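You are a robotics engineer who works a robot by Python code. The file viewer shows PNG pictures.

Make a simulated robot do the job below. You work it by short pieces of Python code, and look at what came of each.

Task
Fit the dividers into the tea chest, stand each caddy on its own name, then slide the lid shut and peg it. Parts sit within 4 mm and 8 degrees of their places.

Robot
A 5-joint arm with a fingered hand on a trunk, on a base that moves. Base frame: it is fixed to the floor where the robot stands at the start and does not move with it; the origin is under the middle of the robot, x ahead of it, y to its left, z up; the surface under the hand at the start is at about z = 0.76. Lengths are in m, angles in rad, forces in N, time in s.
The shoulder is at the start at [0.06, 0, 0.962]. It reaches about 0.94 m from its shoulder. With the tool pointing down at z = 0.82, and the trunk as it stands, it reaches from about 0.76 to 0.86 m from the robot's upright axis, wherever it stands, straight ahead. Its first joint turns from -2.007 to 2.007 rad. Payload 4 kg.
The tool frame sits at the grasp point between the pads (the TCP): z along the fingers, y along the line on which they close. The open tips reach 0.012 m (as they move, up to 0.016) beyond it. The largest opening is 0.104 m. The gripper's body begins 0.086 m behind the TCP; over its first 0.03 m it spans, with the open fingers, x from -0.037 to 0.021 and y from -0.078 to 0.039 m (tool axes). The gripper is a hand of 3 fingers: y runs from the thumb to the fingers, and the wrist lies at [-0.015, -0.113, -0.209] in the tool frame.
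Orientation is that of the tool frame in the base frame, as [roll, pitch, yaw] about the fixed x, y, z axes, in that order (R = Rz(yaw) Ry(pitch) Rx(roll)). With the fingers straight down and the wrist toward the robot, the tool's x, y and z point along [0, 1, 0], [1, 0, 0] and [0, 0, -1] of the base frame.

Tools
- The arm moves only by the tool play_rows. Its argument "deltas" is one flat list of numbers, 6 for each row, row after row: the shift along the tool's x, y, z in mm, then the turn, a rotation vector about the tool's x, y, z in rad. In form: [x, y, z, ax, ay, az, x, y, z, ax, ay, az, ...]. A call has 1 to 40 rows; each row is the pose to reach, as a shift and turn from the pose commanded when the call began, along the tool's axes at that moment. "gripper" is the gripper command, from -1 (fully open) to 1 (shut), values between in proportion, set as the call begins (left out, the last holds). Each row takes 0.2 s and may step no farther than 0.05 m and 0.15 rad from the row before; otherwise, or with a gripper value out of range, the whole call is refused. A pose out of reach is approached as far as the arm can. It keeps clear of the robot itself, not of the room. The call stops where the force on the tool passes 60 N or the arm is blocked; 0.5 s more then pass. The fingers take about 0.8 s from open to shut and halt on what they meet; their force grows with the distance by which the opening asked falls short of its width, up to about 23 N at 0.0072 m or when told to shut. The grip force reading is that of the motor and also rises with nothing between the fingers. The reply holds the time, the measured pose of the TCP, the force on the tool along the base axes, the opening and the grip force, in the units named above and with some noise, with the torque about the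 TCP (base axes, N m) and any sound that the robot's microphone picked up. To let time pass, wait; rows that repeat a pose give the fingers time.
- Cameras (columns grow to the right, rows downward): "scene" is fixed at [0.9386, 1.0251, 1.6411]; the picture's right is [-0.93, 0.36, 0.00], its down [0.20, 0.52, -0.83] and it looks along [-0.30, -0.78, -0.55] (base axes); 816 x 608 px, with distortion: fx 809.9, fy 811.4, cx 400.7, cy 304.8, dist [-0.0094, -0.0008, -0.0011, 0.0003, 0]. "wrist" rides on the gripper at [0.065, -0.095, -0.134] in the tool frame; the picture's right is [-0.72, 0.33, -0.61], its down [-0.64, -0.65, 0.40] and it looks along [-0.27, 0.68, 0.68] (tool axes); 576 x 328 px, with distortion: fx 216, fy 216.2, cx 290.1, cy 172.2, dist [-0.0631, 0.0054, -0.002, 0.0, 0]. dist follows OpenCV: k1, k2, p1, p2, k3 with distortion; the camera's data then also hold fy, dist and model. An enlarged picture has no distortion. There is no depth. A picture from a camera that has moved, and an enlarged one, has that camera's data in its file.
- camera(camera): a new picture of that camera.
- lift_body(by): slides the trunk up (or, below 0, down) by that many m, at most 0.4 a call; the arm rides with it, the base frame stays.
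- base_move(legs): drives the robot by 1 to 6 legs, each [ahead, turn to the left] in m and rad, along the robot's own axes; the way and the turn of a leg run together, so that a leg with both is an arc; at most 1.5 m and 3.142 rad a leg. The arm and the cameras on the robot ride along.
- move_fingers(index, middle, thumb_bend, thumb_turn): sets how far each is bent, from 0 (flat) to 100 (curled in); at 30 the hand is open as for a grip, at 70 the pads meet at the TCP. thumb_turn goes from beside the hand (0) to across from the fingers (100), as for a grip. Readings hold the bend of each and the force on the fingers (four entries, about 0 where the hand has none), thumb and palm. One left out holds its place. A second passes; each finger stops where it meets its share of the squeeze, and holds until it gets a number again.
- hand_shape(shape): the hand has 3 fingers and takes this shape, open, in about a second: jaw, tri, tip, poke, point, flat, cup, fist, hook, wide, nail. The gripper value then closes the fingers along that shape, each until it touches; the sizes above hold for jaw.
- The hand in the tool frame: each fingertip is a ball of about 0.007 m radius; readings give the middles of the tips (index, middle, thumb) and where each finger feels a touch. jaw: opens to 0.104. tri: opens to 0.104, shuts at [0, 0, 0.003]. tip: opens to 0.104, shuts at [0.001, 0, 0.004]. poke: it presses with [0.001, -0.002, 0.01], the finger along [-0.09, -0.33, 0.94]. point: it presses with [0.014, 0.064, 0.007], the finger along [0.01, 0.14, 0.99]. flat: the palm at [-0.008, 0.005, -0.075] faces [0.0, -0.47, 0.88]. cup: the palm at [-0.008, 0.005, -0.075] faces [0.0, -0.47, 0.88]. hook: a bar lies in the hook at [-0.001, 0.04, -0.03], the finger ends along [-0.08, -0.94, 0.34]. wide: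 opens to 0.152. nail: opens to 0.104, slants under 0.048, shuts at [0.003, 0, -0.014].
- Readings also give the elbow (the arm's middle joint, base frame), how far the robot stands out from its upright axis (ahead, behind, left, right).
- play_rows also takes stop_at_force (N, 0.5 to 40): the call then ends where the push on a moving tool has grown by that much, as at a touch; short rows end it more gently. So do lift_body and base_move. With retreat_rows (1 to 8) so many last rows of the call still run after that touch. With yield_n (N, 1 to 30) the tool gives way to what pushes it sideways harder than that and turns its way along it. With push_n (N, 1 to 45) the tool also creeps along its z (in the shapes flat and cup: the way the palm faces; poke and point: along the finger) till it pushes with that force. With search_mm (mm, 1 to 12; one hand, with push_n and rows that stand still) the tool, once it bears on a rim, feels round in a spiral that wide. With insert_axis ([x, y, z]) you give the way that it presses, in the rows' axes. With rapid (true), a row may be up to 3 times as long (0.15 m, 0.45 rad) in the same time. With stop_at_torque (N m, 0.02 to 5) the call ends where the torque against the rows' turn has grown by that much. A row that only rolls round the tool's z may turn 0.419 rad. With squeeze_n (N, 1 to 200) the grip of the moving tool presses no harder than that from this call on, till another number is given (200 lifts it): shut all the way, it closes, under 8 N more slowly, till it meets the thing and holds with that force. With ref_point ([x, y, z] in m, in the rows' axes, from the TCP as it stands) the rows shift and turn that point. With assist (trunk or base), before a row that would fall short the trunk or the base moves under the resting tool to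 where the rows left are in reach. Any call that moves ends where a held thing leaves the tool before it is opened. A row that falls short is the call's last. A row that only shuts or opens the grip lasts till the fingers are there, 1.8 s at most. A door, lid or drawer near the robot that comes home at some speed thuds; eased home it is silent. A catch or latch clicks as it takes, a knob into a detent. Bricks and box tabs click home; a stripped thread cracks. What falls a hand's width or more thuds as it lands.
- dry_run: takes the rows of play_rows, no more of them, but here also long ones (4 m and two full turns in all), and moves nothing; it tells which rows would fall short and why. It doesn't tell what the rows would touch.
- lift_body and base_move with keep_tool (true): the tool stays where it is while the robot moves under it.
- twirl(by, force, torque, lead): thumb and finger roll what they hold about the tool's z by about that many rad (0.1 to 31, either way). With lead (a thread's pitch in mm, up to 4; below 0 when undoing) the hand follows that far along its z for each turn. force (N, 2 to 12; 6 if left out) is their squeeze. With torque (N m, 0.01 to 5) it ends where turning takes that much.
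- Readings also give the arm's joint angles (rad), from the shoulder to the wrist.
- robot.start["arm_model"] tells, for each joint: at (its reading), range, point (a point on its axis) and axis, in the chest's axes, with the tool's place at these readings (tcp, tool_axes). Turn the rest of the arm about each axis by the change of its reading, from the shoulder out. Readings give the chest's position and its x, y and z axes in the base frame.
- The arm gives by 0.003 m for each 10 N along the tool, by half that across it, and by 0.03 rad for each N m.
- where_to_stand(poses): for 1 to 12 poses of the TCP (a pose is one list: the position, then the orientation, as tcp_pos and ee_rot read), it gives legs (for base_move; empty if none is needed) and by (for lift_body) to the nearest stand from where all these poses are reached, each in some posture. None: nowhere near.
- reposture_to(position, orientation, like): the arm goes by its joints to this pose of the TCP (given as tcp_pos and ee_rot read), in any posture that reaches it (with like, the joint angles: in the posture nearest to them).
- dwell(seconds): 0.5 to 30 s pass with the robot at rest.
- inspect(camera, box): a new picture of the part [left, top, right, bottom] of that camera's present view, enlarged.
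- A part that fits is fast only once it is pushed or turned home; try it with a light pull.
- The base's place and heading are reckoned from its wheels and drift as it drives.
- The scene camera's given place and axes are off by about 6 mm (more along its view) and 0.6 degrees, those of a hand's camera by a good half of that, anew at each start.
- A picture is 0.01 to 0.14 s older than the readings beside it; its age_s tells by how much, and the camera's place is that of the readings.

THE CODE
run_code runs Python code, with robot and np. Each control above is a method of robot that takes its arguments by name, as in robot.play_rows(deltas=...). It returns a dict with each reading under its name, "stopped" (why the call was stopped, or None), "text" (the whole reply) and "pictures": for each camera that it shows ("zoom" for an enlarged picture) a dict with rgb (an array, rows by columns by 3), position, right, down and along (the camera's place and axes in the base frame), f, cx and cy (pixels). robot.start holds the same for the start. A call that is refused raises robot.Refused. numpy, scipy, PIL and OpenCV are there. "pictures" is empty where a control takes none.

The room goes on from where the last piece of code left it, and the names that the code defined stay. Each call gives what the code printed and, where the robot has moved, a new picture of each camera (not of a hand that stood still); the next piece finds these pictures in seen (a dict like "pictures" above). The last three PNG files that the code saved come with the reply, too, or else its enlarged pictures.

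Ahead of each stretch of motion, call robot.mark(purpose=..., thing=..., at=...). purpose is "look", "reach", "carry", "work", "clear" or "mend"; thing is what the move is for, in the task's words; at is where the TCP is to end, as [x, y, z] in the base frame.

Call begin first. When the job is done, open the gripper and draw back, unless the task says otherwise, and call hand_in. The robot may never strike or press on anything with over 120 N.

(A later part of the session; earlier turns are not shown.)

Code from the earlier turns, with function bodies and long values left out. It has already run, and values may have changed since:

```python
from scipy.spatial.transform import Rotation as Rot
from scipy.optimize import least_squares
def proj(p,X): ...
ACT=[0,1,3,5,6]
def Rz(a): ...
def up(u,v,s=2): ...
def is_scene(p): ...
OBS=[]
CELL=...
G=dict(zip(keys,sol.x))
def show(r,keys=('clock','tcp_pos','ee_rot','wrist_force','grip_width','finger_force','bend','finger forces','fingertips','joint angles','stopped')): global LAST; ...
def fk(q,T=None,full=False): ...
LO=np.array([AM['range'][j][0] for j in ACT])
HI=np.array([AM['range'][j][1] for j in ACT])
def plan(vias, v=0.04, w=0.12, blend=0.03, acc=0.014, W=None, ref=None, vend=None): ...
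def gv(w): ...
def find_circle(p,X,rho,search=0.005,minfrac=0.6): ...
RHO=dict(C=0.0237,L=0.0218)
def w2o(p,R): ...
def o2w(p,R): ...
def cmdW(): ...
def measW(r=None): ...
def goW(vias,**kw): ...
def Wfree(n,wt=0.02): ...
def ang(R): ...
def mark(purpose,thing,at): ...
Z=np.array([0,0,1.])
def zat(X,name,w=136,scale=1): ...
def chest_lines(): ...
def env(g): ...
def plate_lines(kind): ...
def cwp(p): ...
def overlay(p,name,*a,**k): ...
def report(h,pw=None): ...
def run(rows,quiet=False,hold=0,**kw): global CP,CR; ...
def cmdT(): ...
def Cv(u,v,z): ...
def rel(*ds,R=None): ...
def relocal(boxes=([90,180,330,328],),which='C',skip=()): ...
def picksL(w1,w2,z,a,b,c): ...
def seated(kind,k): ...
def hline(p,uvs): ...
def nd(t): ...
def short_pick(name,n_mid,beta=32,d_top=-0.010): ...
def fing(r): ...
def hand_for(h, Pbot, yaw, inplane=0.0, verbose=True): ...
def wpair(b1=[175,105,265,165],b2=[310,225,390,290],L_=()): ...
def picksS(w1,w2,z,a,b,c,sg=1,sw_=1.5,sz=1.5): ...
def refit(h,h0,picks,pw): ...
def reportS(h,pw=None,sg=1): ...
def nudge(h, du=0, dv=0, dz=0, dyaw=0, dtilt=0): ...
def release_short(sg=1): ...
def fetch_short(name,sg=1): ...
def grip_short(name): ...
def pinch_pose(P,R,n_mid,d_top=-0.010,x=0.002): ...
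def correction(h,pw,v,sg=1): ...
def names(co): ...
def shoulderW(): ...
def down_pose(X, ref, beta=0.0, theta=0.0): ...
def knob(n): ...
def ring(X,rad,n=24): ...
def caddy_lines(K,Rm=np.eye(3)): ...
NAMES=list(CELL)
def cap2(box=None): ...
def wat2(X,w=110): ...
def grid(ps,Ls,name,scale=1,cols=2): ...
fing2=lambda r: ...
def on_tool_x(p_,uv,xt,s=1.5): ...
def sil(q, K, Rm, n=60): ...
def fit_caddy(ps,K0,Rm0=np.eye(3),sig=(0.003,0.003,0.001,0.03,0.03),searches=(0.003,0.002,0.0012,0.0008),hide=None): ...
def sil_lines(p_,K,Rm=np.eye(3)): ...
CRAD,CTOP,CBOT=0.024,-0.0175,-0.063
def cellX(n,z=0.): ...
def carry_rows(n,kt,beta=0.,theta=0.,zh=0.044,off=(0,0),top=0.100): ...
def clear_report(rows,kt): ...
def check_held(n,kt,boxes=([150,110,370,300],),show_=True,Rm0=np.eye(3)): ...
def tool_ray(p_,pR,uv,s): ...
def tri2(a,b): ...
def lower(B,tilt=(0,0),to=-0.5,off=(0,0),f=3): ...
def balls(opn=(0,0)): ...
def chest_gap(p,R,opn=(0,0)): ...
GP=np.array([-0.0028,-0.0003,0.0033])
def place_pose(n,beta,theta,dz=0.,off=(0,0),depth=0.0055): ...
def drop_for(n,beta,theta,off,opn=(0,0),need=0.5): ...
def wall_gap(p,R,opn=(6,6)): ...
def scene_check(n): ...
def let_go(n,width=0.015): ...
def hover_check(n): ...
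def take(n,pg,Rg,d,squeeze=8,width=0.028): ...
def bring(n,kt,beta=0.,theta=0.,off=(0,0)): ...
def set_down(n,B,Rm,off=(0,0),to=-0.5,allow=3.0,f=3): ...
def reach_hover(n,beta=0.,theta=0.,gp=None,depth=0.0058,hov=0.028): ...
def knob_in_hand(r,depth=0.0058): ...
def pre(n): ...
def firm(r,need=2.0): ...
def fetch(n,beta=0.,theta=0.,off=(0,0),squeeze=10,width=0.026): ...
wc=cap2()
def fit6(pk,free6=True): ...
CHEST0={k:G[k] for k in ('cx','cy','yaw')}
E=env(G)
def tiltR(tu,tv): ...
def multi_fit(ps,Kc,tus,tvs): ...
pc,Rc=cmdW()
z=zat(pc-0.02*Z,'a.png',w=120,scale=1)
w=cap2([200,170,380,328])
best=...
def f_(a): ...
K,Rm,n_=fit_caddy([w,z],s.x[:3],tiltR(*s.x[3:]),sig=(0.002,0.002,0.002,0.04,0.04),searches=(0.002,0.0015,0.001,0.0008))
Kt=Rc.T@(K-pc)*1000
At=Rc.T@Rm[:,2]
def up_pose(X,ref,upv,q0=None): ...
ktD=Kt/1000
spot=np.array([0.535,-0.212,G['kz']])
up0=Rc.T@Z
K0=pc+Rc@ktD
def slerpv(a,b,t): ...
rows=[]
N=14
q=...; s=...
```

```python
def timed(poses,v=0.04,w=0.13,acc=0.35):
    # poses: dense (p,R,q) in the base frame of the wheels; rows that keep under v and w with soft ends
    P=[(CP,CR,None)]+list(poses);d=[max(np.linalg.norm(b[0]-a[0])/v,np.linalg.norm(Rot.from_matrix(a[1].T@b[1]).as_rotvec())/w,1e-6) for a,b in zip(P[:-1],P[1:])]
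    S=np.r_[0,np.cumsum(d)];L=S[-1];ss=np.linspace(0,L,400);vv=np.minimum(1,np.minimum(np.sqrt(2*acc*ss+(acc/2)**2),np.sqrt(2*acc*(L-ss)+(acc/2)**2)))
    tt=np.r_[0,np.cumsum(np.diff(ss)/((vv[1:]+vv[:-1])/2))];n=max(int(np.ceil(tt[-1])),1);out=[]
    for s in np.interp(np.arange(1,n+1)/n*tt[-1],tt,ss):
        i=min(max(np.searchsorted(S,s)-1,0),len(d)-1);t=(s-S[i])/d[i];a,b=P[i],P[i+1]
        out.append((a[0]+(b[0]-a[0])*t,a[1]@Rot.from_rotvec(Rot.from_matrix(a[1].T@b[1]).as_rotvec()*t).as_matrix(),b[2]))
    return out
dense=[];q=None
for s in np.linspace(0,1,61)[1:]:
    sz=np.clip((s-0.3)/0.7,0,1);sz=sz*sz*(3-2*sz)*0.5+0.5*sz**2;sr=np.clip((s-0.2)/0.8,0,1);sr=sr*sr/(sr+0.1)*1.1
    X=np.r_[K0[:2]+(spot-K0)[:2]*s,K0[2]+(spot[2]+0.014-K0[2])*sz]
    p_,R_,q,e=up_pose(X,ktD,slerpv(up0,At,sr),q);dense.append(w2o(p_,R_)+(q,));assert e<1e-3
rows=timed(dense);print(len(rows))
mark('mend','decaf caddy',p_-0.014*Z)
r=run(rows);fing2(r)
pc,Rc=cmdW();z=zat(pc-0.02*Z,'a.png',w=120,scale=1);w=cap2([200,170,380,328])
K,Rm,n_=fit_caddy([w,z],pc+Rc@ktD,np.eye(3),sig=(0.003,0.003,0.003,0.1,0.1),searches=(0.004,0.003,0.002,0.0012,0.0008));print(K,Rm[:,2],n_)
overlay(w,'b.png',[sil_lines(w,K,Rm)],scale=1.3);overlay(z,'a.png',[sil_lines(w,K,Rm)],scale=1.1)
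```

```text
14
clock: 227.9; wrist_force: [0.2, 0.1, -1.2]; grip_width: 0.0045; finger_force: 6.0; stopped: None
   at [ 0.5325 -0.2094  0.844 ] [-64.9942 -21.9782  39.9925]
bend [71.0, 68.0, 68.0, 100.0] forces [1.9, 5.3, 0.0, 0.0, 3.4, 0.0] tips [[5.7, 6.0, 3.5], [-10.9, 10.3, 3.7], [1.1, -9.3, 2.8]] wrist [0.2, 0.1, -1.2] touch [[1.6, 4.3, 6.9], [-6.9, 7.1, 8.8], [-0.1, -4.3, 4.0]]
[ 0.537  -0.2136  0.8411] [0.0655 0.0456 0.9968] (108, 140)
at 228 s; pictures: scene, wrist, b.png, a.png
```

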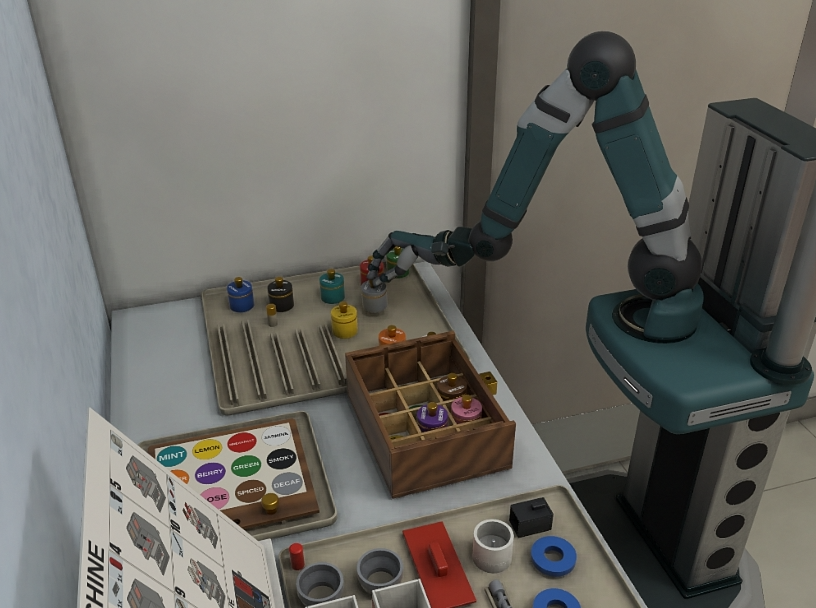

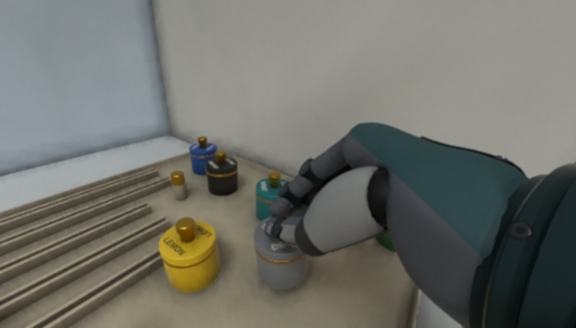

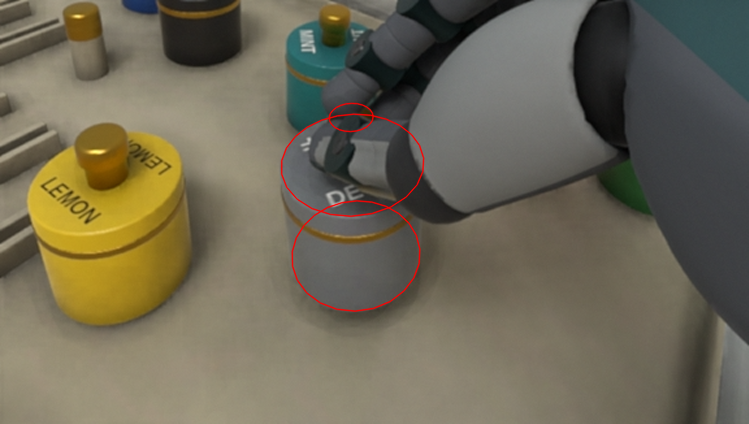

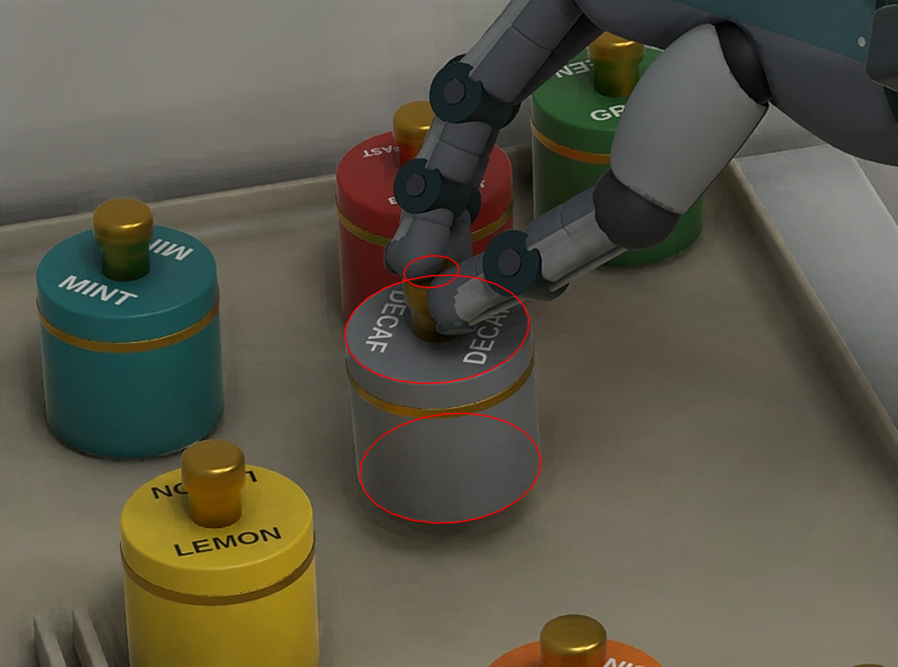

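```python
pc,Rc=cmdW()
r=goW([(pc-0.012*Z,Rc)],pk=dict(v=0.005,acc=0.004),stop_at_force=3);fing2(r)
r=run([(CP,CR)],gripper=gv(0.03),quiet=True);fing2(r)
G['decafx'],G['decafy']=(K+Rm@[0,0,CBOT])[:2]
K_,n_,z=scene_check('decaf');overlay(z,'a.png',[sil_lines(z,K_)],scale=1)
d,n_=hover_check('decaf')
```

```text
clock: 229.0; wrist_force: [-0.2, 0.4, -1.1]; grip_width: 0.0048; finger_force: 8.5; stopped: None
   at [ 0.5331 -0.21    0.8329] [-65.1088 -21.9209  39.9352]
bend [70.0, 68.0, 68.0, 100.0] forces [1.4, 4.9, 0.0, 0.0, 3.3, 0.0] tips [[5.7, 6.0, 3.5], [-10.9, 10.3, 3.7], [1.1, -9.3, 2.8]] wrist [-0.2, 0.4, -1.1] touch [[2.5, 4.0, 7.0], [-8.0, 6.8, 8.4], [0.3, -4.2, 4.4]]
clock: 230.2; stopped: None
bend [59.0, 59.0, 57.0, 100.0] forces [0.0, 0.0, 0.0, 0.0, 0.1, 0.0] tips [[6.5, 21.8, 4.1], [-11.8, 21.7, 3.3], [0.0, -22.5, 2.1]] wrist [0.4, -0.7, -0.1] touch []
decaf scene offset [-2.2  4.9  0.1] (49, 72)
decaf wrist offset [-3.3  2.1  0.7] (24, 38)
at 230 s; pictures: scene, wrist, a.png, c.png
```

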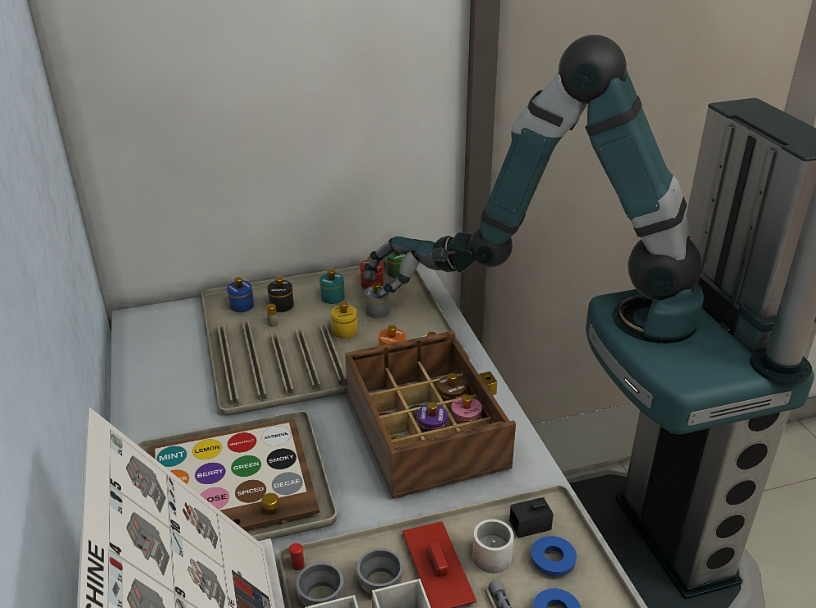

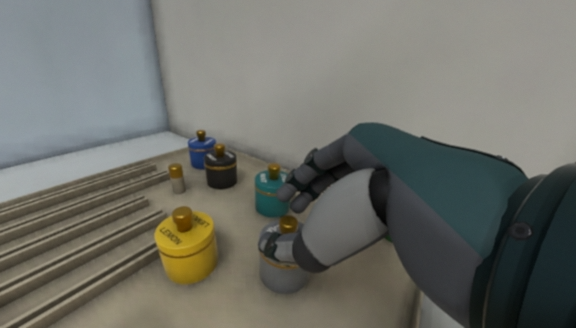

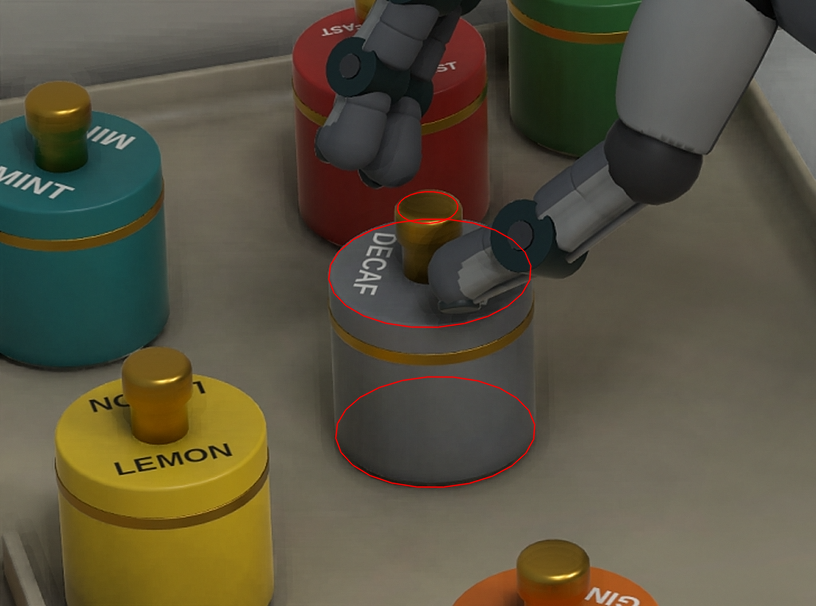

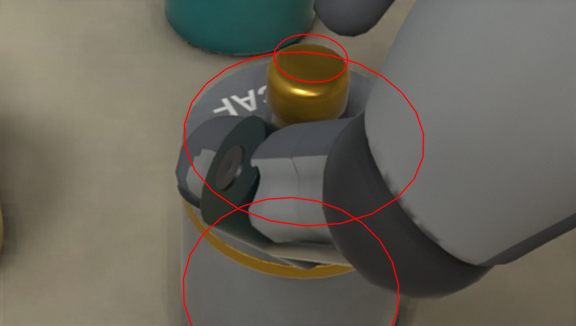

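```python
G['decafx'],G['decafy']=K_[:2]
from collections import Counter
print(Counter(o[3] for o in OBS if is_scene(o[0]) and not o[3].startswith(('Hd','O(','L(','D(','('))).keys())
print(len(OBS))
zc=zat(E['C'](0,0,0.04),'a.png',w=200,scale=1);overlay(zc,'a.png',[chest_lines()],scale=2)
```

```text
dict_keys(['0,-1.5*p,0', '-p,-1.5*p,0', '-A,-B,0', 'p/2+s/2,-B,0', 'p/2-s/2,-B,0', '-p/2+s/2,-B,0', '-p/2-s/2,-B,0', 'p/2+s/2,-B,Hl', 'p/2-s/2,-B,Hl', '-p/2+s/2,-B,Hl', '-p/2-s/2,-B,Hl', '-A-t,-B,Hl', '-A-t-w,-B-t-w,H', '-A-t-w,-B-t,H', 'A+t+w,-B-t-w,H', '-Ul,-B,H', '-A,-p-s/2,Hs', '-A-t,-p-s/2,Hs', '-A,-p+s/2,Hs', '-p,-.5*p,0', '0,-.5*p,0', 'bu,bv,bz', '-A,-s/2,Hs', '-A,s/2,Hs', '-A,p-s/2,Hs', '-A,p+s/2,Hs', '-A-t-w,B+t+w,H', '-A-t-w,B+t,H', '-Ul,B,H', '-p/2+s/2,B,H', '-p/2-s/2,B,H', 'p/2+s/2,B,H', 'p/2-s/2,B,H', 'A+t+w,B+t+w,H', 'A+t+w,B+t+w,-fb', '-A-t-w,B+t+w,-fb', 'A+t+w,B+t+w,0', '-A-t-w,B+t+w,0', 'tip'])
557
at 230 s; pictures: a.png
```

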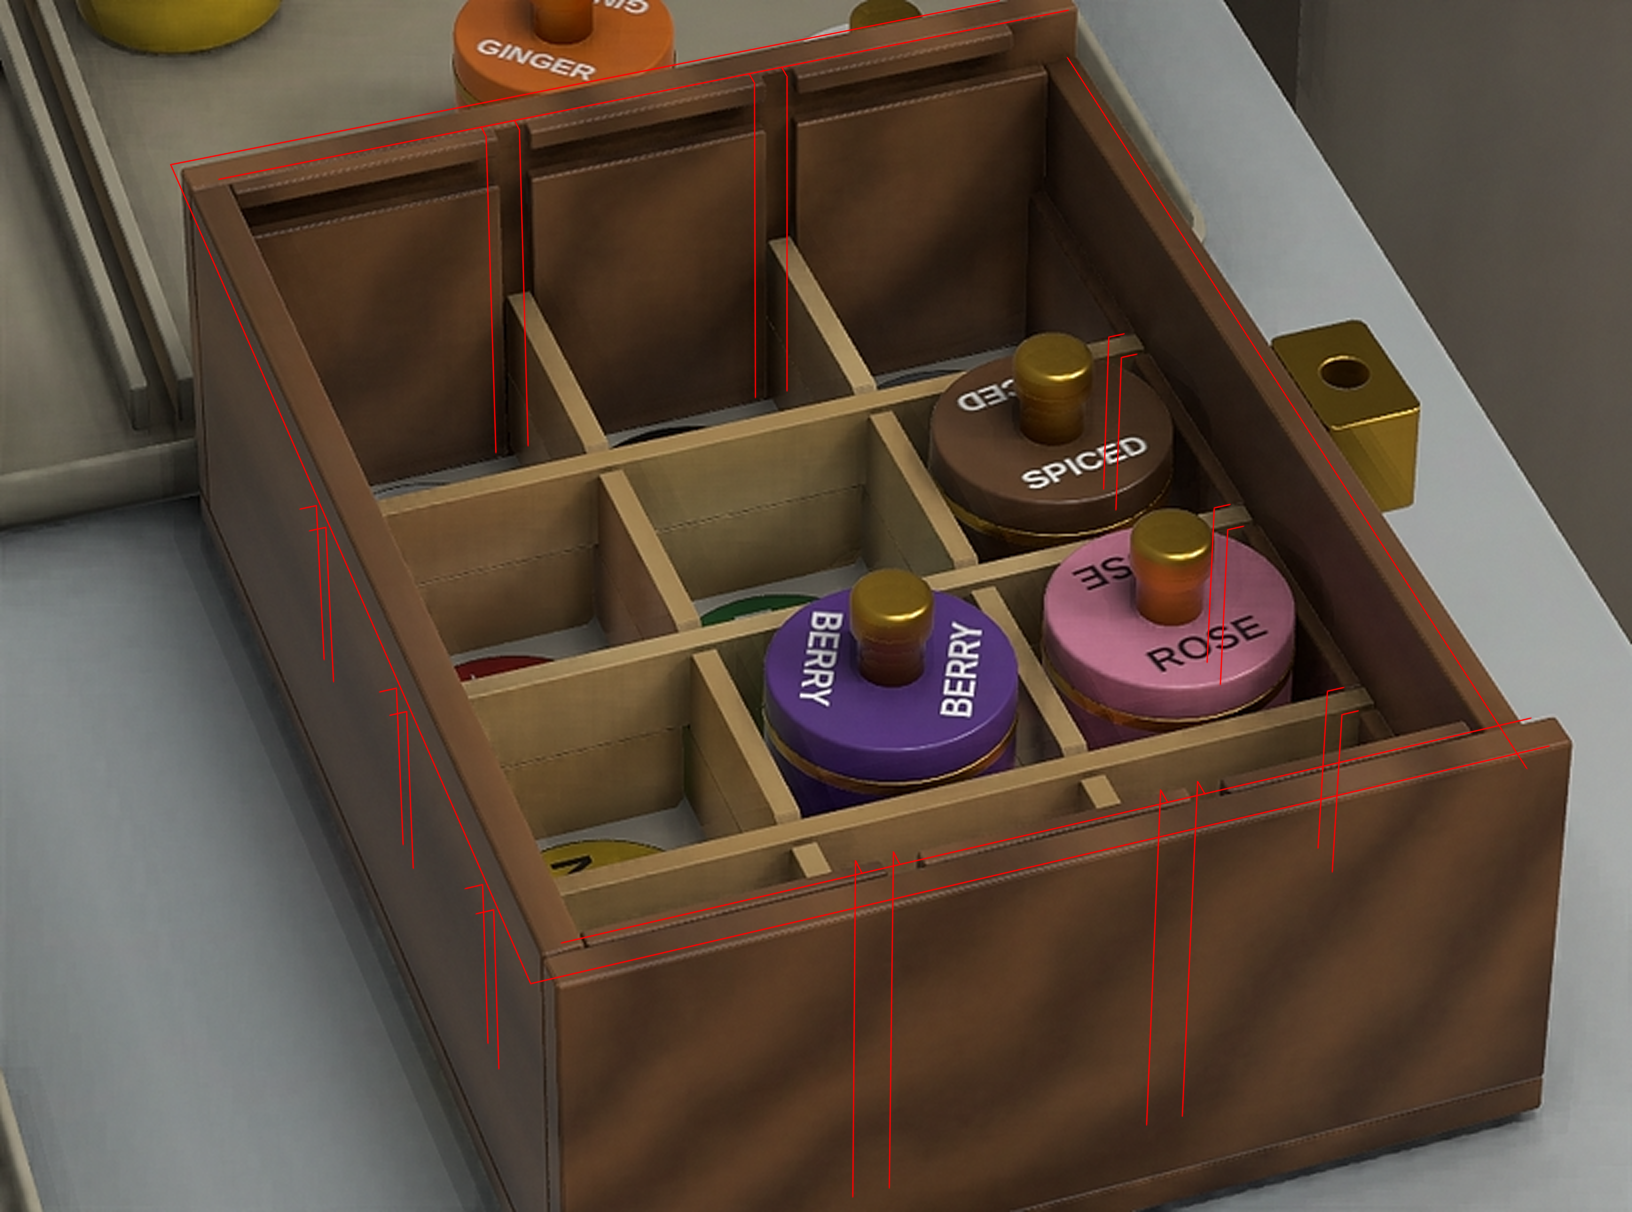

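```python
LM=[('A+t+w,-B-t-w,H',(184,170)),('A+t+w,B+t+w,H',(556,983)),('-A-t-w,B+t+w,H',(1572,743)),('-A-t-w,B+t,H',(1557,718)),('-A-t-w,-B-t,H',(1077,7)),('bu,bv,bz',(1344,372)),
('p/2+s/2,-B,Hl',(498,187)),('p/2-s/2,-B,Hl',(530,180)),('-p/2+s/2,-B,Hl',(765,131)),('-p/2-s/2,-B,Hl',(796,124)),('-A-t,-B,Hl',(1047,71)),('p/2+s/2,-B,0',(503,455)),('-p/2+s/2,-B,0',(763,397)),
('-Ul,-B,H',(1012,32)),('-Ul,B,H',(1465,723)),('p/2+s/2,B,H',(885,862)),('p/2-s/2,B,H',(918,853)),('-p/2+s/2,B,H',(1186,789)),('-p/2-s/2,B,H',(1220,780)),('-A-t-w,B+t+w,-fb',(1540,1105)),('-A-t-w,B+t+w,0',(1541,1077))]
pk6=[(zc,uv,2,eval(e_,{},dict(G))) for e_,uv in LM]
a6=fit6(pk6);a3=fit6(pk6,False)
G['cx']+=a3[0];G['cy']+=a3[1];G['yaw']+=a3[5];E=env(G)
print('moved',np.round(np.array([G['cx']-CHEST0['cx'],G['cy']-CHEST0['cy']])*1000,1),np.degrees(G['yaw']-CHEST0['yaw']),np.degrees(G['yaw']))
overlay(zc,'a.png',[chest_lines(),np.concatenate([sil_lines(zc,cellX(n,-CBOT))[:48] for n in('berry','spiced','rose')])],scale=1.6)
overlay(wc,'b.png',[chest_lines()],scale=2)
```

```text
[-2.7  1.7  0.3] [-0.08 -0.14  0.62] [-1.3 -1.3  1.5  1.7  0.3 -0.  -1.7 -1.5  0.   1.   0.4  0.1  0.  -0.7  0.5 -0.6 -0.4 -0.1  0.3  0.  -0.4  0.7  1.1 -0.3  0.4  0.5 -0.3  0.3 -0.1 -0.3 -1.7
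 -0.3  0.6 -0.3 -0.4  0.   1.   0.1 -0.3  0.8  0.6  0.1  0.  -0.  -0. ]
[-2.9  1.5  0. ] [-0.   -0.    0.59] [-1.2 -0.4  1.2  1.9 -0.  -0.6 -1.9 -2.   0.1  1.1  0.3 -0.2  0.2 -0.   0.7  0.  -0.3  0.2  0.4  0.4 -0.3  0.9  1.7  0.3  1.   0.9 -0.2  0.4 -0.4 -0.8 -2.1
 -0.3  0.3 -0.4 -0.7 -0.2  0.7 -0.1  0.1  0.3  0.9 -0.4  0.  -0.  -0. ]
moved [-11.5 -22.8] 5.384798608663725 -2.592398293039313
at 230 s; pictures: a.png, b.png
```

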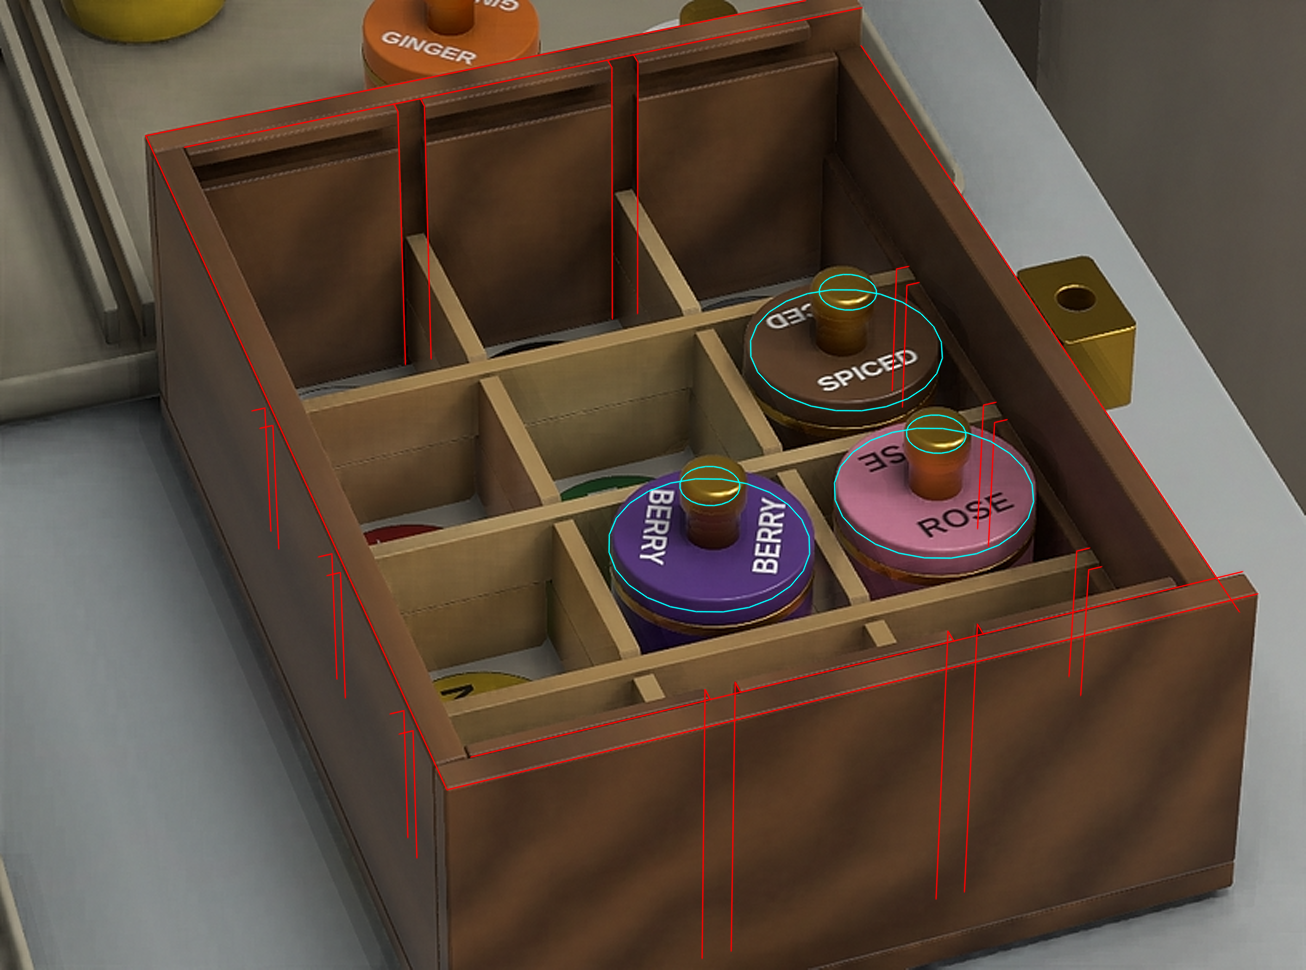

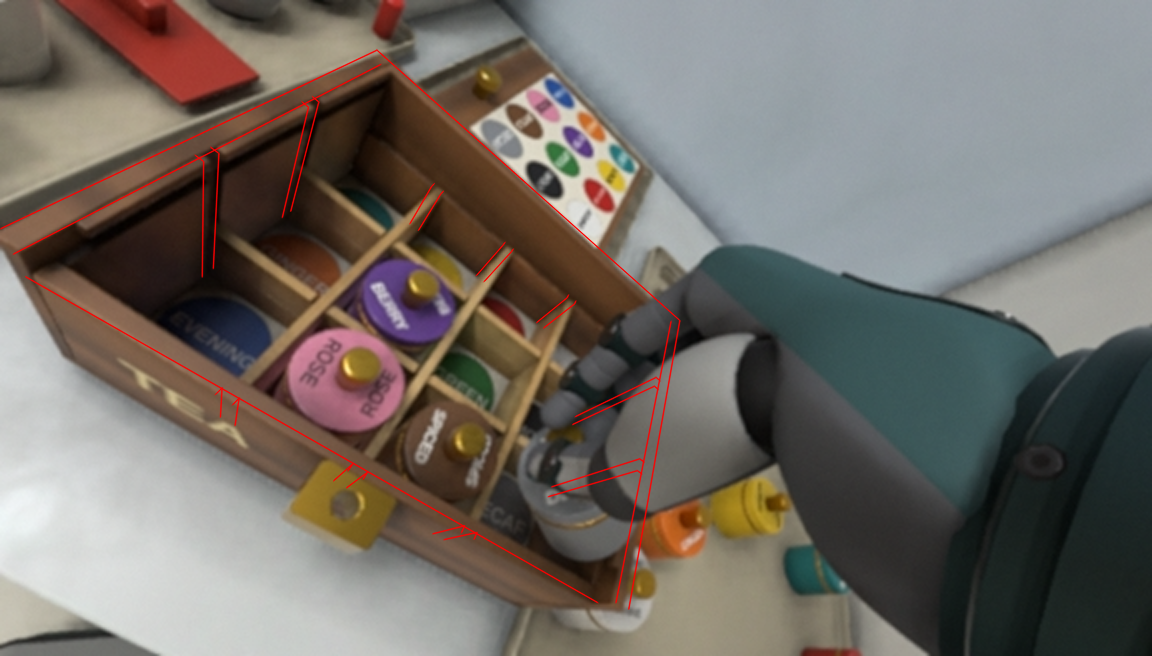

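```python
def carry_rows(n,kt,beta=0.,theta=0.,zh=0.091,off=(0,0),top=0.102):
    pc,Rc=cmdW();K=pc+Rc@kt
    Kt=cellX(n,zh-CBOT)+Cv(off[0],off[1],0);zt=G['zf']+top-CBOT
    d=(Kt-K)[:2];d/=np.linalg.norm(d)
    pts=[np.r_[K[:2],zt],np.r_[Kt[:2]-0.035*d,zt],Kt];vias=[down_pose(X,kt,beta,theta) for X in pts];assert max(v[3] for v in vias)<1e-4
    end=down_pose(cellX(n,-CBOT)+Cv(off[0],off[1],0),kt,beta,theta);assert end[3]<1e-4,'cell out of reach'
    return plan([w2o(*v[:2]) for v in vias],W=Wfree(Z,0.002),ref=kt,blend=0.024,vend=0.008),end[0]
def lower(B,tilt=(0,0),to=-0.5,off=(0,0),f=3):
    pc,Rc=cmdW();d=Cv(off[0]-B[0],off[1]-B[1],0)/1000;d2=d-Cv(tilt[0],tilt[1],0)*np.radians(1)*0.02
    vias=[(pc+d-0.004*Z,Rc)]+([(pc+d+(38-B[2])/1000*Z,Rc)] if B[2]>50 else [])+[(pc+d2+(to-B[2])/1000*Z,Rc)]
    r=goW(vias,pk=dict(v=0.005,acc=0.004,blend=0.002,W=Wfree(Z,0.002)),stop_at_force=f);fing2(r);return r
for n in NAMES:
    if n in('berry','spiced','rose'): continue
    a,b=CELL[n];off=(0.0005*(a<0),-0.0005*np.sign(b)*(abs(b)>1))
    if a<=0: print(n,[(th,np.round(place_pose(n,0,th,0,off)[2][3],3))+drop_for(n,0,th,off,(3,3)) for th in ((0,4) if b>1 else (0,))])
pg,Rg,q,e=down_pose(knob('decaf')-0.0058*Z,GP,0,0);pc,Rc=cmdW()
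X0=pc+Rc@GP;X1=pg+Rg@GP+0.026*Z;up0=Rc.T@Z;dense=[];q=None
for s in np.linspace(0,1,41)[1:]:
    sz=1-(1-min(s/0.35,1))**2
    X=X0+(X1-X0)*np.array([s,s,sz]);p_,R_,q,e=up_pose(X,GP,slerpv(up0,np.array([0,0,-1.]),np.clip((s-0.08)/0.92,0,1)),q);dense.append(w2o(p_,R_)+(q,));assert e<1e-3
mark('mend','decaf caddy',pg)
r=run(timed(dense));d,n_=hover_check('decaf')
```

```text
ginger [(0, np.float64(2.338), 0, array([ 36.9,  51. ,   2.7, 178.5]), 14), (4, np.float64(2.346), 0, array([ 36.7,  51. ,   5.3, 178.5]), 8)]
green [(0, np.float64(2.391), 0, array([ 38.5,  50.8, 117.9,  64. ]), -1)]
smoky [(0, np.float64(2.382), 0, array([ 39.6,  51.4, 176.6,   4.8]), -8)]
evening [(0, np.float64(2.505), 3, array([ 92.7,  -0.7,   2.2, 177.3]), 16), (4, np.float64(2.513), 3, array([ 92.4,  -0.7,   4.7, 177.3]), 10)]
decaf [(0, np.float64(2.553), 2, array([ 95.8,  -0.3, 175.9,   4.3]), -9)]
clock: 232.6; wrist_force: [0.3, 0.1, -0.5]; grip_width: 0.0319; finger_force: 0.0; stopped: None
   at [ 0.5325 -0.2087  0.8528] [-41.6749  -0.0913  -0.0573]
decaf wrist offset [ 0.4 -2.5 -1.3] (66, 78)
at 233 s; pictures: scene, wrist, c.png
```

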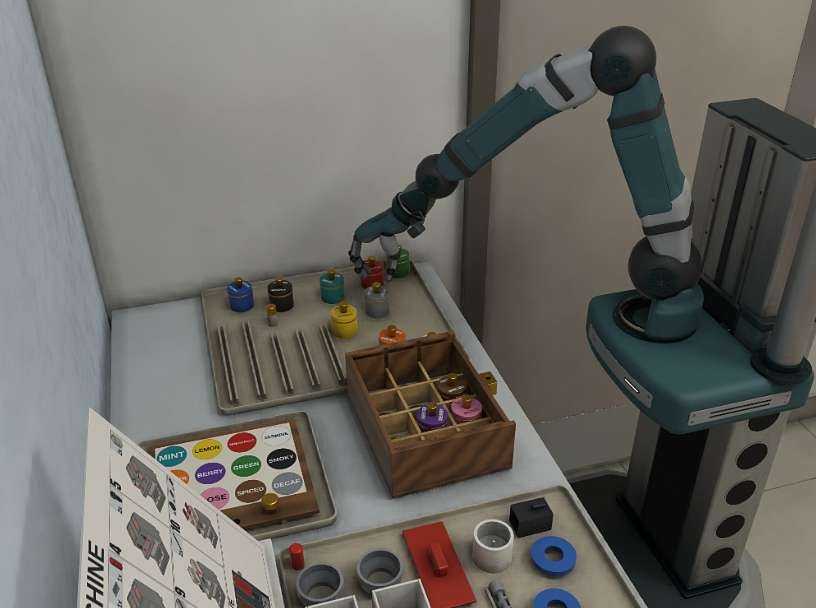

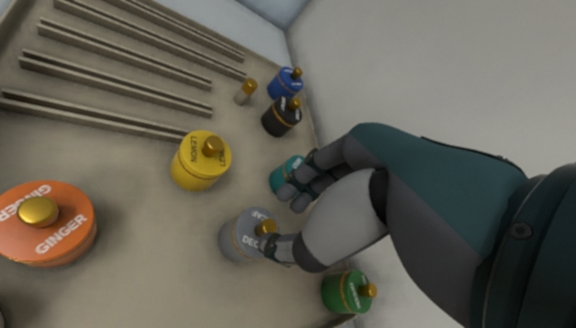

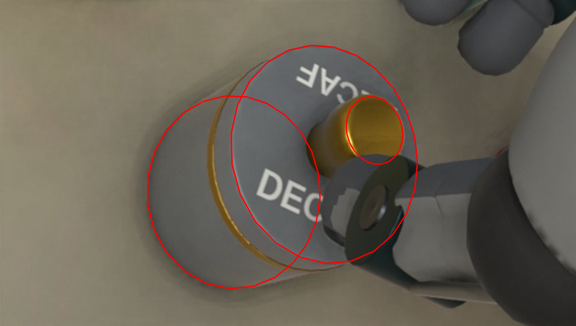

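```python
def fetch(n,beta=0.,theta=0.,off=(0,0),squeeze=10,width=0.026):
    pg,Rg=reach_hover(n,beta,theta);d,n_=hover_check(n)
    assert np.linalg.norm(d)<0.0035 and n_[0]>0.5*n_[1],'look first'
    r=firm(take(n,pg,Rg,d-0.0005*Rg[:,0],squeeze,width))
    kt=knob_in_hand(r);print('kt',np.round(kt*1000,1));return bring(n,kt,beta,theta,off)
mark('reach','decaf caddy',pg+d)
r=firm(take('decaf',pg,Rg,d-0.0005*Rg[:,0],10,0.026));kt=knob_in_hand(r)
rows,pend=carry_rows('decaf',kt,off=(0.0005,0.0005));clear_report(rows,kt)
```

```text
clock: 233.7; stopped: None
clock: 234.8; stopped: None
bend [68.0, 66.0, 68.0, 100.0] forces [5.5, 3.8, 0.0, 0.1, 7.5, 0.0] tips [[5.2, 9.4, 4.1], [-11.5, 10.8, 4.0], [-0.2, -11.4, 2.5]] wrist [0.2, -0.5, 1.1] touch [[2.5, 5.9, 5.0], [-8.5, 6.7, 5.0], [-1.6, -5.9, 4.6]]
width 0.0053
[ -25. -350.    6.] [-41.9  -0.   -0. ] [ 0.64  0.26  2.12  0.12 -0.  ]
[ -25. -350.   32.] [-41.9   0.   -0. ] [ 0.64  0.21  2.1   0.19 -0.  ]
[ -25. -350.   69.] [-41.9   0.   -0. ] [ 0.64  0.15  2.05  0.29 -0.  ]
[ -26. -341.   98.] [-41.2   0.   -0. ] [ 0.63  0.09  2.03  0.37 -0.  ]
[ -30. -307.  102.] [-38.3   0.   -0. ] [ 0.58  0.02  2.1   0.37 -0.  ]
[ -35. -269.  102.] [-34.8   0.   -0. ] [ 0.52 -0.04  2.18  0.36 -0.  ]
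[ -39. -231.  102.] [-30.8   0.   -0. ] [ 0.45 -0.11  2.24  0.36 -0.  ]
[ -44. -193.  102.] [-26.5   0.   -0. ] [ 0.38 -0.17  2.3   0.36 -0.  ]
[ -48. -156.  102.] [-22.   0.  -0.] [ 0.3  -0.22  2.35  0.37 -0.  ]
[ -51. -127.  102.] [-18.1   0.   -0. ] [ 0.23 -0.25  2.38  0.37 -0.  ]
[ -54. -106.   98.] [-15.   0.  -0.] [ 0.18 -0.27  2.4   0.36 -0.  ]
[-55. -92.  93.] [-13.   0.  -0.] [ 0.14 -0.27  2.42  0.35 -0.  ]
[-56. -85.  91.] [-12.   0.  -0.] [ 0.12 -0.28  2.43  0.34 -0.  ]
at 235 s; pictures: scene, wrist
```

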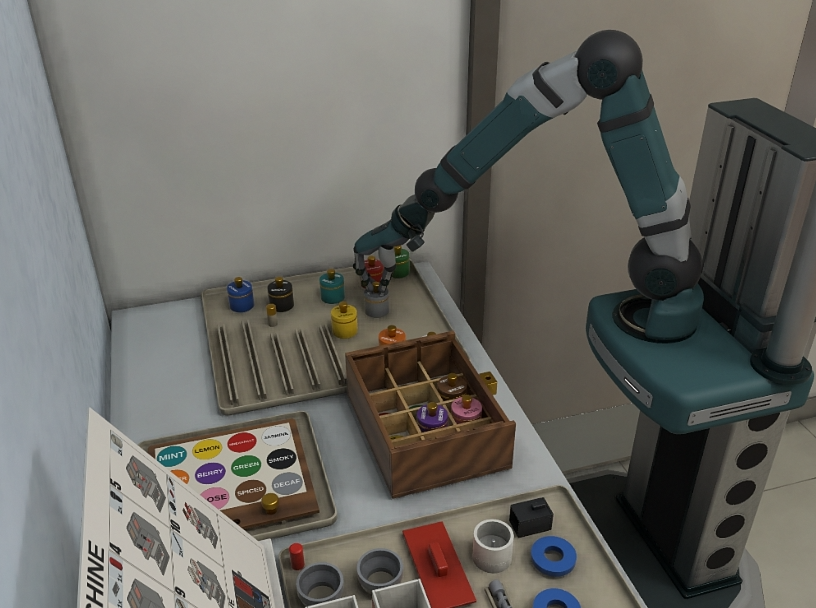

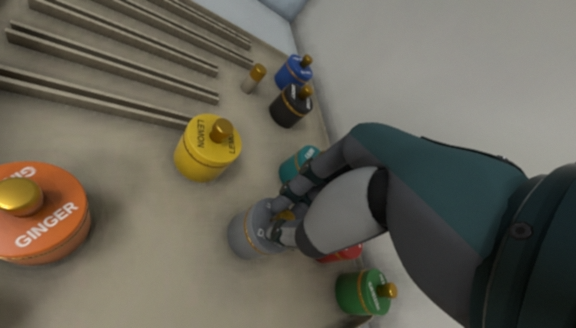

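```python
K,Rm,B,w,z=bring('decaf',kt,off=(0.0005,0.0005))
```

```text
clock: 238.0; stopped: None
bend [70.0, 66.0, 68.0, 100.0] forces [5.6, 7.5, 0.1, 0.0, 9.6, 0.0] tips [[7.1, 8.5, 4.3], [-10.5, 11.4, 5.1], [-0.2, -11.4, 2.5]] wrist [-0.1, 0.0, -0.1] touch [[3.0, 4.5, 4.2], [-8.4, 8.4, 4.9], [-0.7, -6.7, 3.8]]
bottom over the cell (u,v,z) [-1.7  3.3 91.8] tilt of the top (u,v) [ 2.1 -3. ] inliers (97, 138) knob in hand [-3.3  1.1 -2.6]
at 238 s; pictures: scene, wrist, b.png, a.png
```

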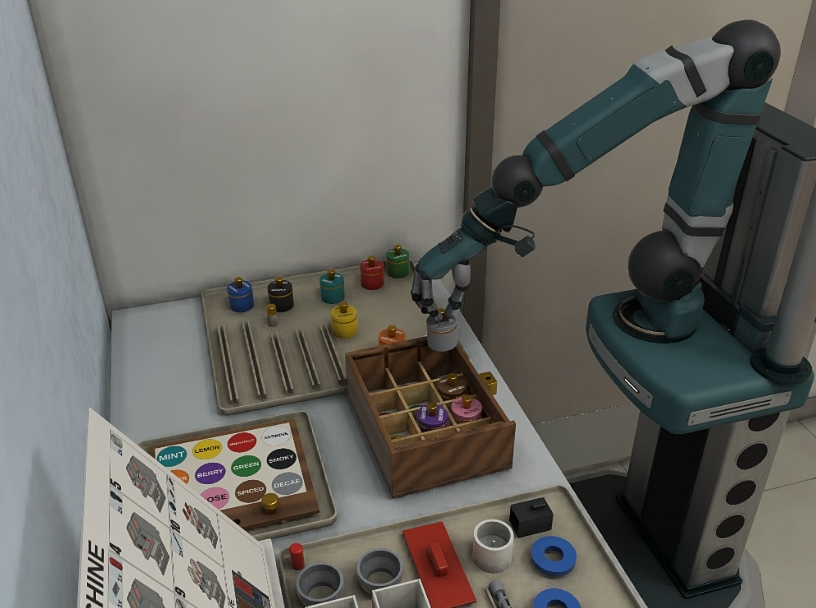

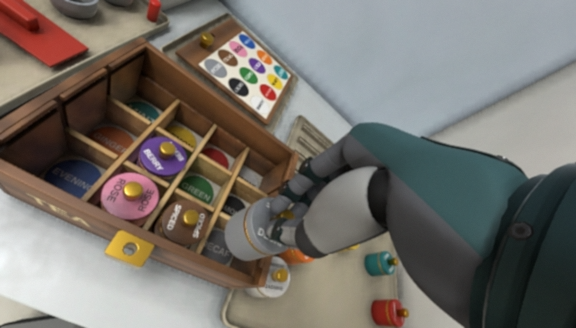

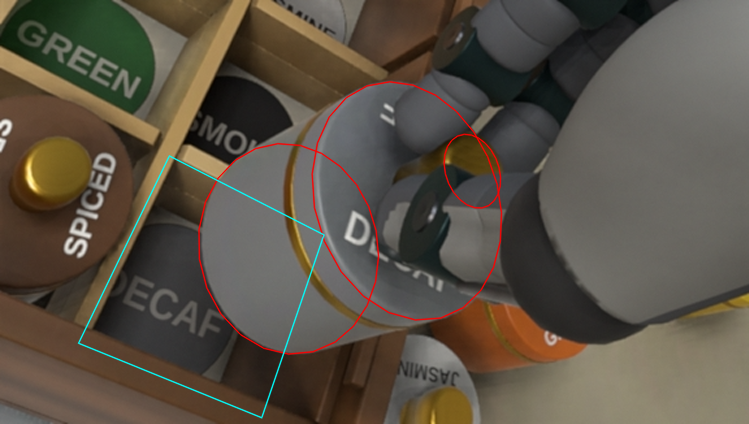

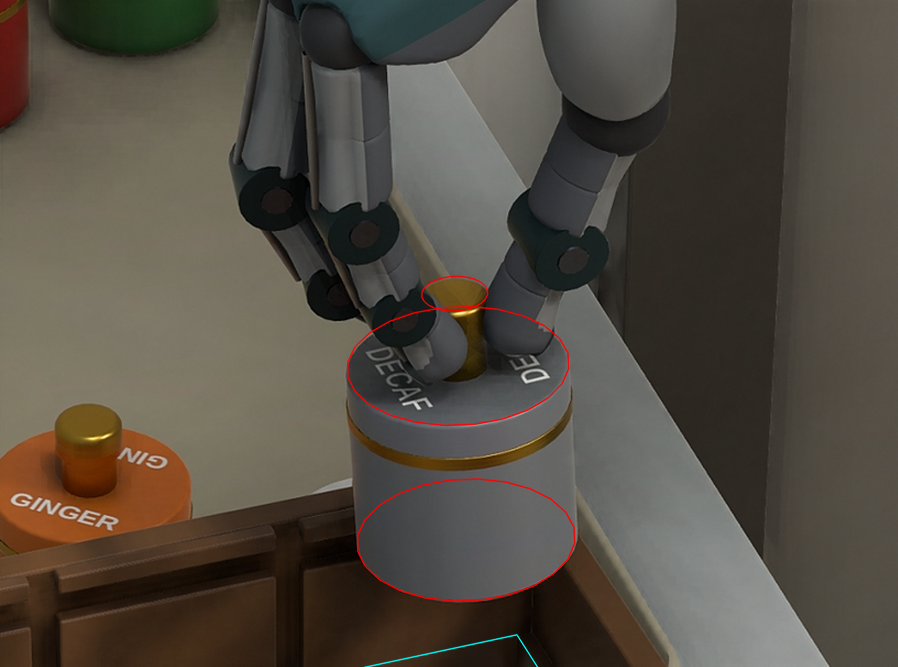

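```python
def wrist_shift(ps,names=None):
    # how far the name circles appear from their places, seen with the commanded pose
    out=[]
    for p_ in ps:
        for n in (names or NAMES):
            X=cellX(n);f=find_circle(p_,X,RHO['C'],0.004,0.35)
            if f is not None: out.append((f[1]-X)[:2]);print('  ',n,np.round(Rz(-G['yaw'])@(f[1]-X)*1000,1)[:2],round(f[2]*1000,1),end=';')
    print();return np.median(out,0) if out else None
PLACED=['berry','spiced','rose']
ws=[cap2([150,150,290,290]),cap2([40,90,240,230])]
print(wrist_shift(ws,[n for n in NAMES if n not in PLACED]))
print('cmd',cmdW()[0],'meas',measW()[0],'fk',o2w(*fk(np.array(LAST['joint angles'])))[0])
for ps in ([w],[z]):
    K1,R1,n_=fit_caddy(ps,K,Rm,sig=(0.003,0.003,0.0007,0.05,0.05));print(np.round(Rz(-G['yaw'])@(K1+R1@[0,0,CBOT]-cellX('decaf'))*1000,1),np.round(np.degrees((Rz(-G['yaw'])@R1)[:2,2]),1),n_)
overlay(ws[0],'b.png',[seated('S',-1),seated('L',-.5),chest_lines(),np.concatenate([ring(cellX(n),RHO['C']) for n in NAMES])],scale=2)
```

```text
breakfast [0.5 0.1] 24.7;   jasmine [ 0.1 -0.7] 24.1;   green [-0.  -0.1] 24.8;   smoky [ 1.1 -0.7] 23.7;   decaf [-0.6 -1.4] 23.1;   mint [ 3.3 -0.1] 22.7;   breakfast [ 0.4 -0.1] 24.8;   jasmine [ 2.  -0.8] 22.6;   ginger [ 1.3 -0.4] 24.2;   green [-0.1  0.1] 24.8;   smoky [ 0.3 -0.6] 24.6;   evening [ 1.4 -0.3] 24.0;
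[ 0.0004 -0.0004]
cmd [0.5119 0.0538 0.9241] meas [0.5124 0.0546 0.9235] fk [0.5118 0.0547 0.9236]
[-1.5  3.1 92.2] [ 2.6 -3.7] (59, 65)
[-4.2 -2.  87.2] [ 2.8 -3.3] (65, 72)
at 238 s; pictures: b.png
```

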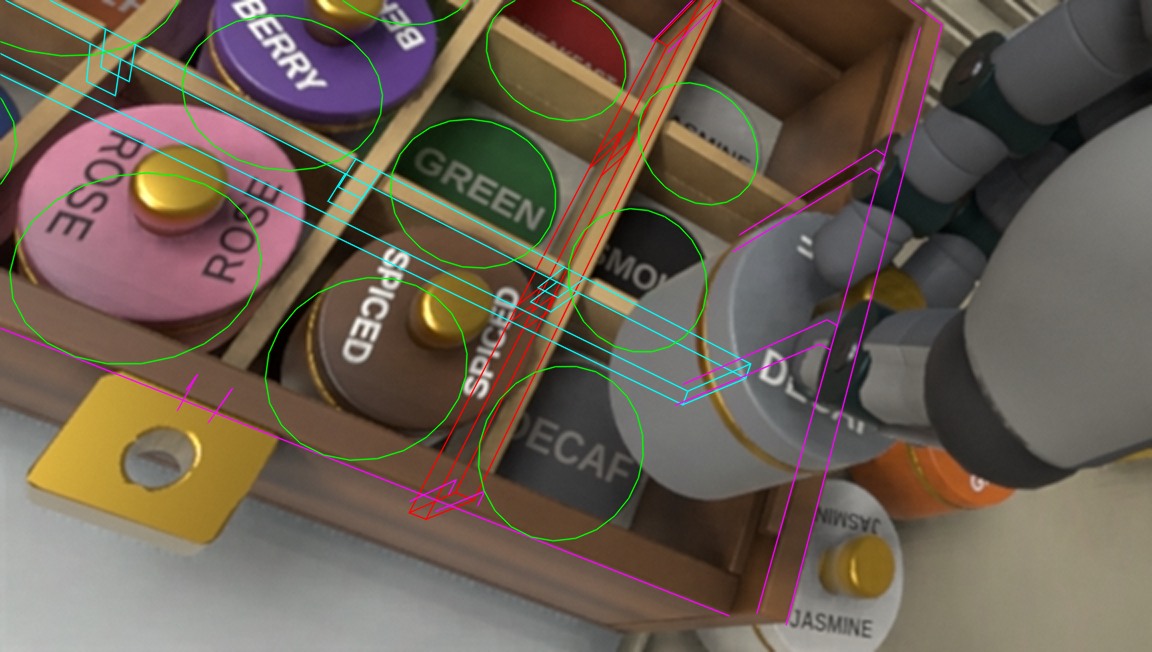

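```python
def set_down(n,K,Rm,off=(0,0),fix=(1,1),to=-0.5,allow=3.0,f=3,go_=True):
    pc,Rc=cmdW();Bw=K+Rm@[0,0,CBOT];bt=Rc.T@(Bw-pc);t=np.degrees((Rz(-G['yaw'])@Rm)[:2,2]);tf_=t*np.array(fix);rest=t-tf_
    upv=Rc.T@tiltR(*tf_)[:,2];z0=Bw[2]-G['zf'];o1=Cv(off[0],off[1],0)/1000;o2=o1-Cv(*rest,0)*np.radians(1)*0.02
    pts=[cellX(n,z0-0.006)+o1,cellX(n,0.038)+o1,cellX(n,to/1000)+o2];vs=[];q=None
    for X in pts: v=up_pose(X,bt,upv,q);q=v[2];vs.append(v);assert v[3]<0.03,('reach',v[3],q)
    print('end gaps',np.round(chest_gap(*vs[-1][:2]),1),np.round(ang(vs[-1][1]),1),'elbow',round(q[3],3))
    if not go_: return vs
    r=goW([v[:2] for v in vs],pk=dict(v=0.005,w=0.03,acc=0.004,blend=0.002,W=Wfree(Z,0.002),ref=bt),stop_at_force=f);fing2(r)
    pc,Rc=cmdW();left=((pc+Rc@bt)[2]-G['zf'])*1000;print('left above the floor',round(left,1));assert left<allow,'not down'
set_down('decaf',K,tiltR(2.3,-3.3),off=(-0.3,-0.5),fix=(0,1))
z=zat(cellX('decaf',0.06),'a.png',w=120,scale=1);overlay(z,'a.png',[sil_lines(z,cellX('decaf',-CBOT)),chest_lines()],scale=1.1)
```

```text
end gaps [ 96.9   0.4 174.4   6.5] [-7.3 -0.5 -3.3] elbow 2.56
clock: 243.2; wrist_force: [-0.6, -0.2, 0.0]; grip_width: 0.0047; finger_force: 9.6; stopped: stopped in row 22: the force on the tool changed by as much as was asked; the commanded pose now lies on the row's line, as far along as the tool got
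   at [0.5131 0.0535 0.8335] [-7.0682 -0.3777 -3.1513]
    ["stopped in row 22: the force on the tool changed by as much as was asked; the commanded pose now lies on the row's line, as far along as the tool got"]
cmd [0.5204 0.0547 0.8328] [3.1323 0.0572 1.4511] meas [0.5212, 0.0544, 0.8335] [3.135, 0.055, 1.455]
bend [70.0, 67.0, 67.0, 100.0] forces [6.0, 7.3, 0.0, 0.0, 9.4, 0.0] tips [[6.2, 6.5, 3.2], [-11.6, 11.0, 4.2], [0.0, -11.8, 2.7]] wrist [-0.6, -0.2, 0.0] touch [[3.7, 5.3, 3.6], [-8.5, 6.6, 4.2], [-0.8, -6.9, 3.5]]
left above the floor 0.5
at 243 s; pictures: scene, wrist, a.png
```

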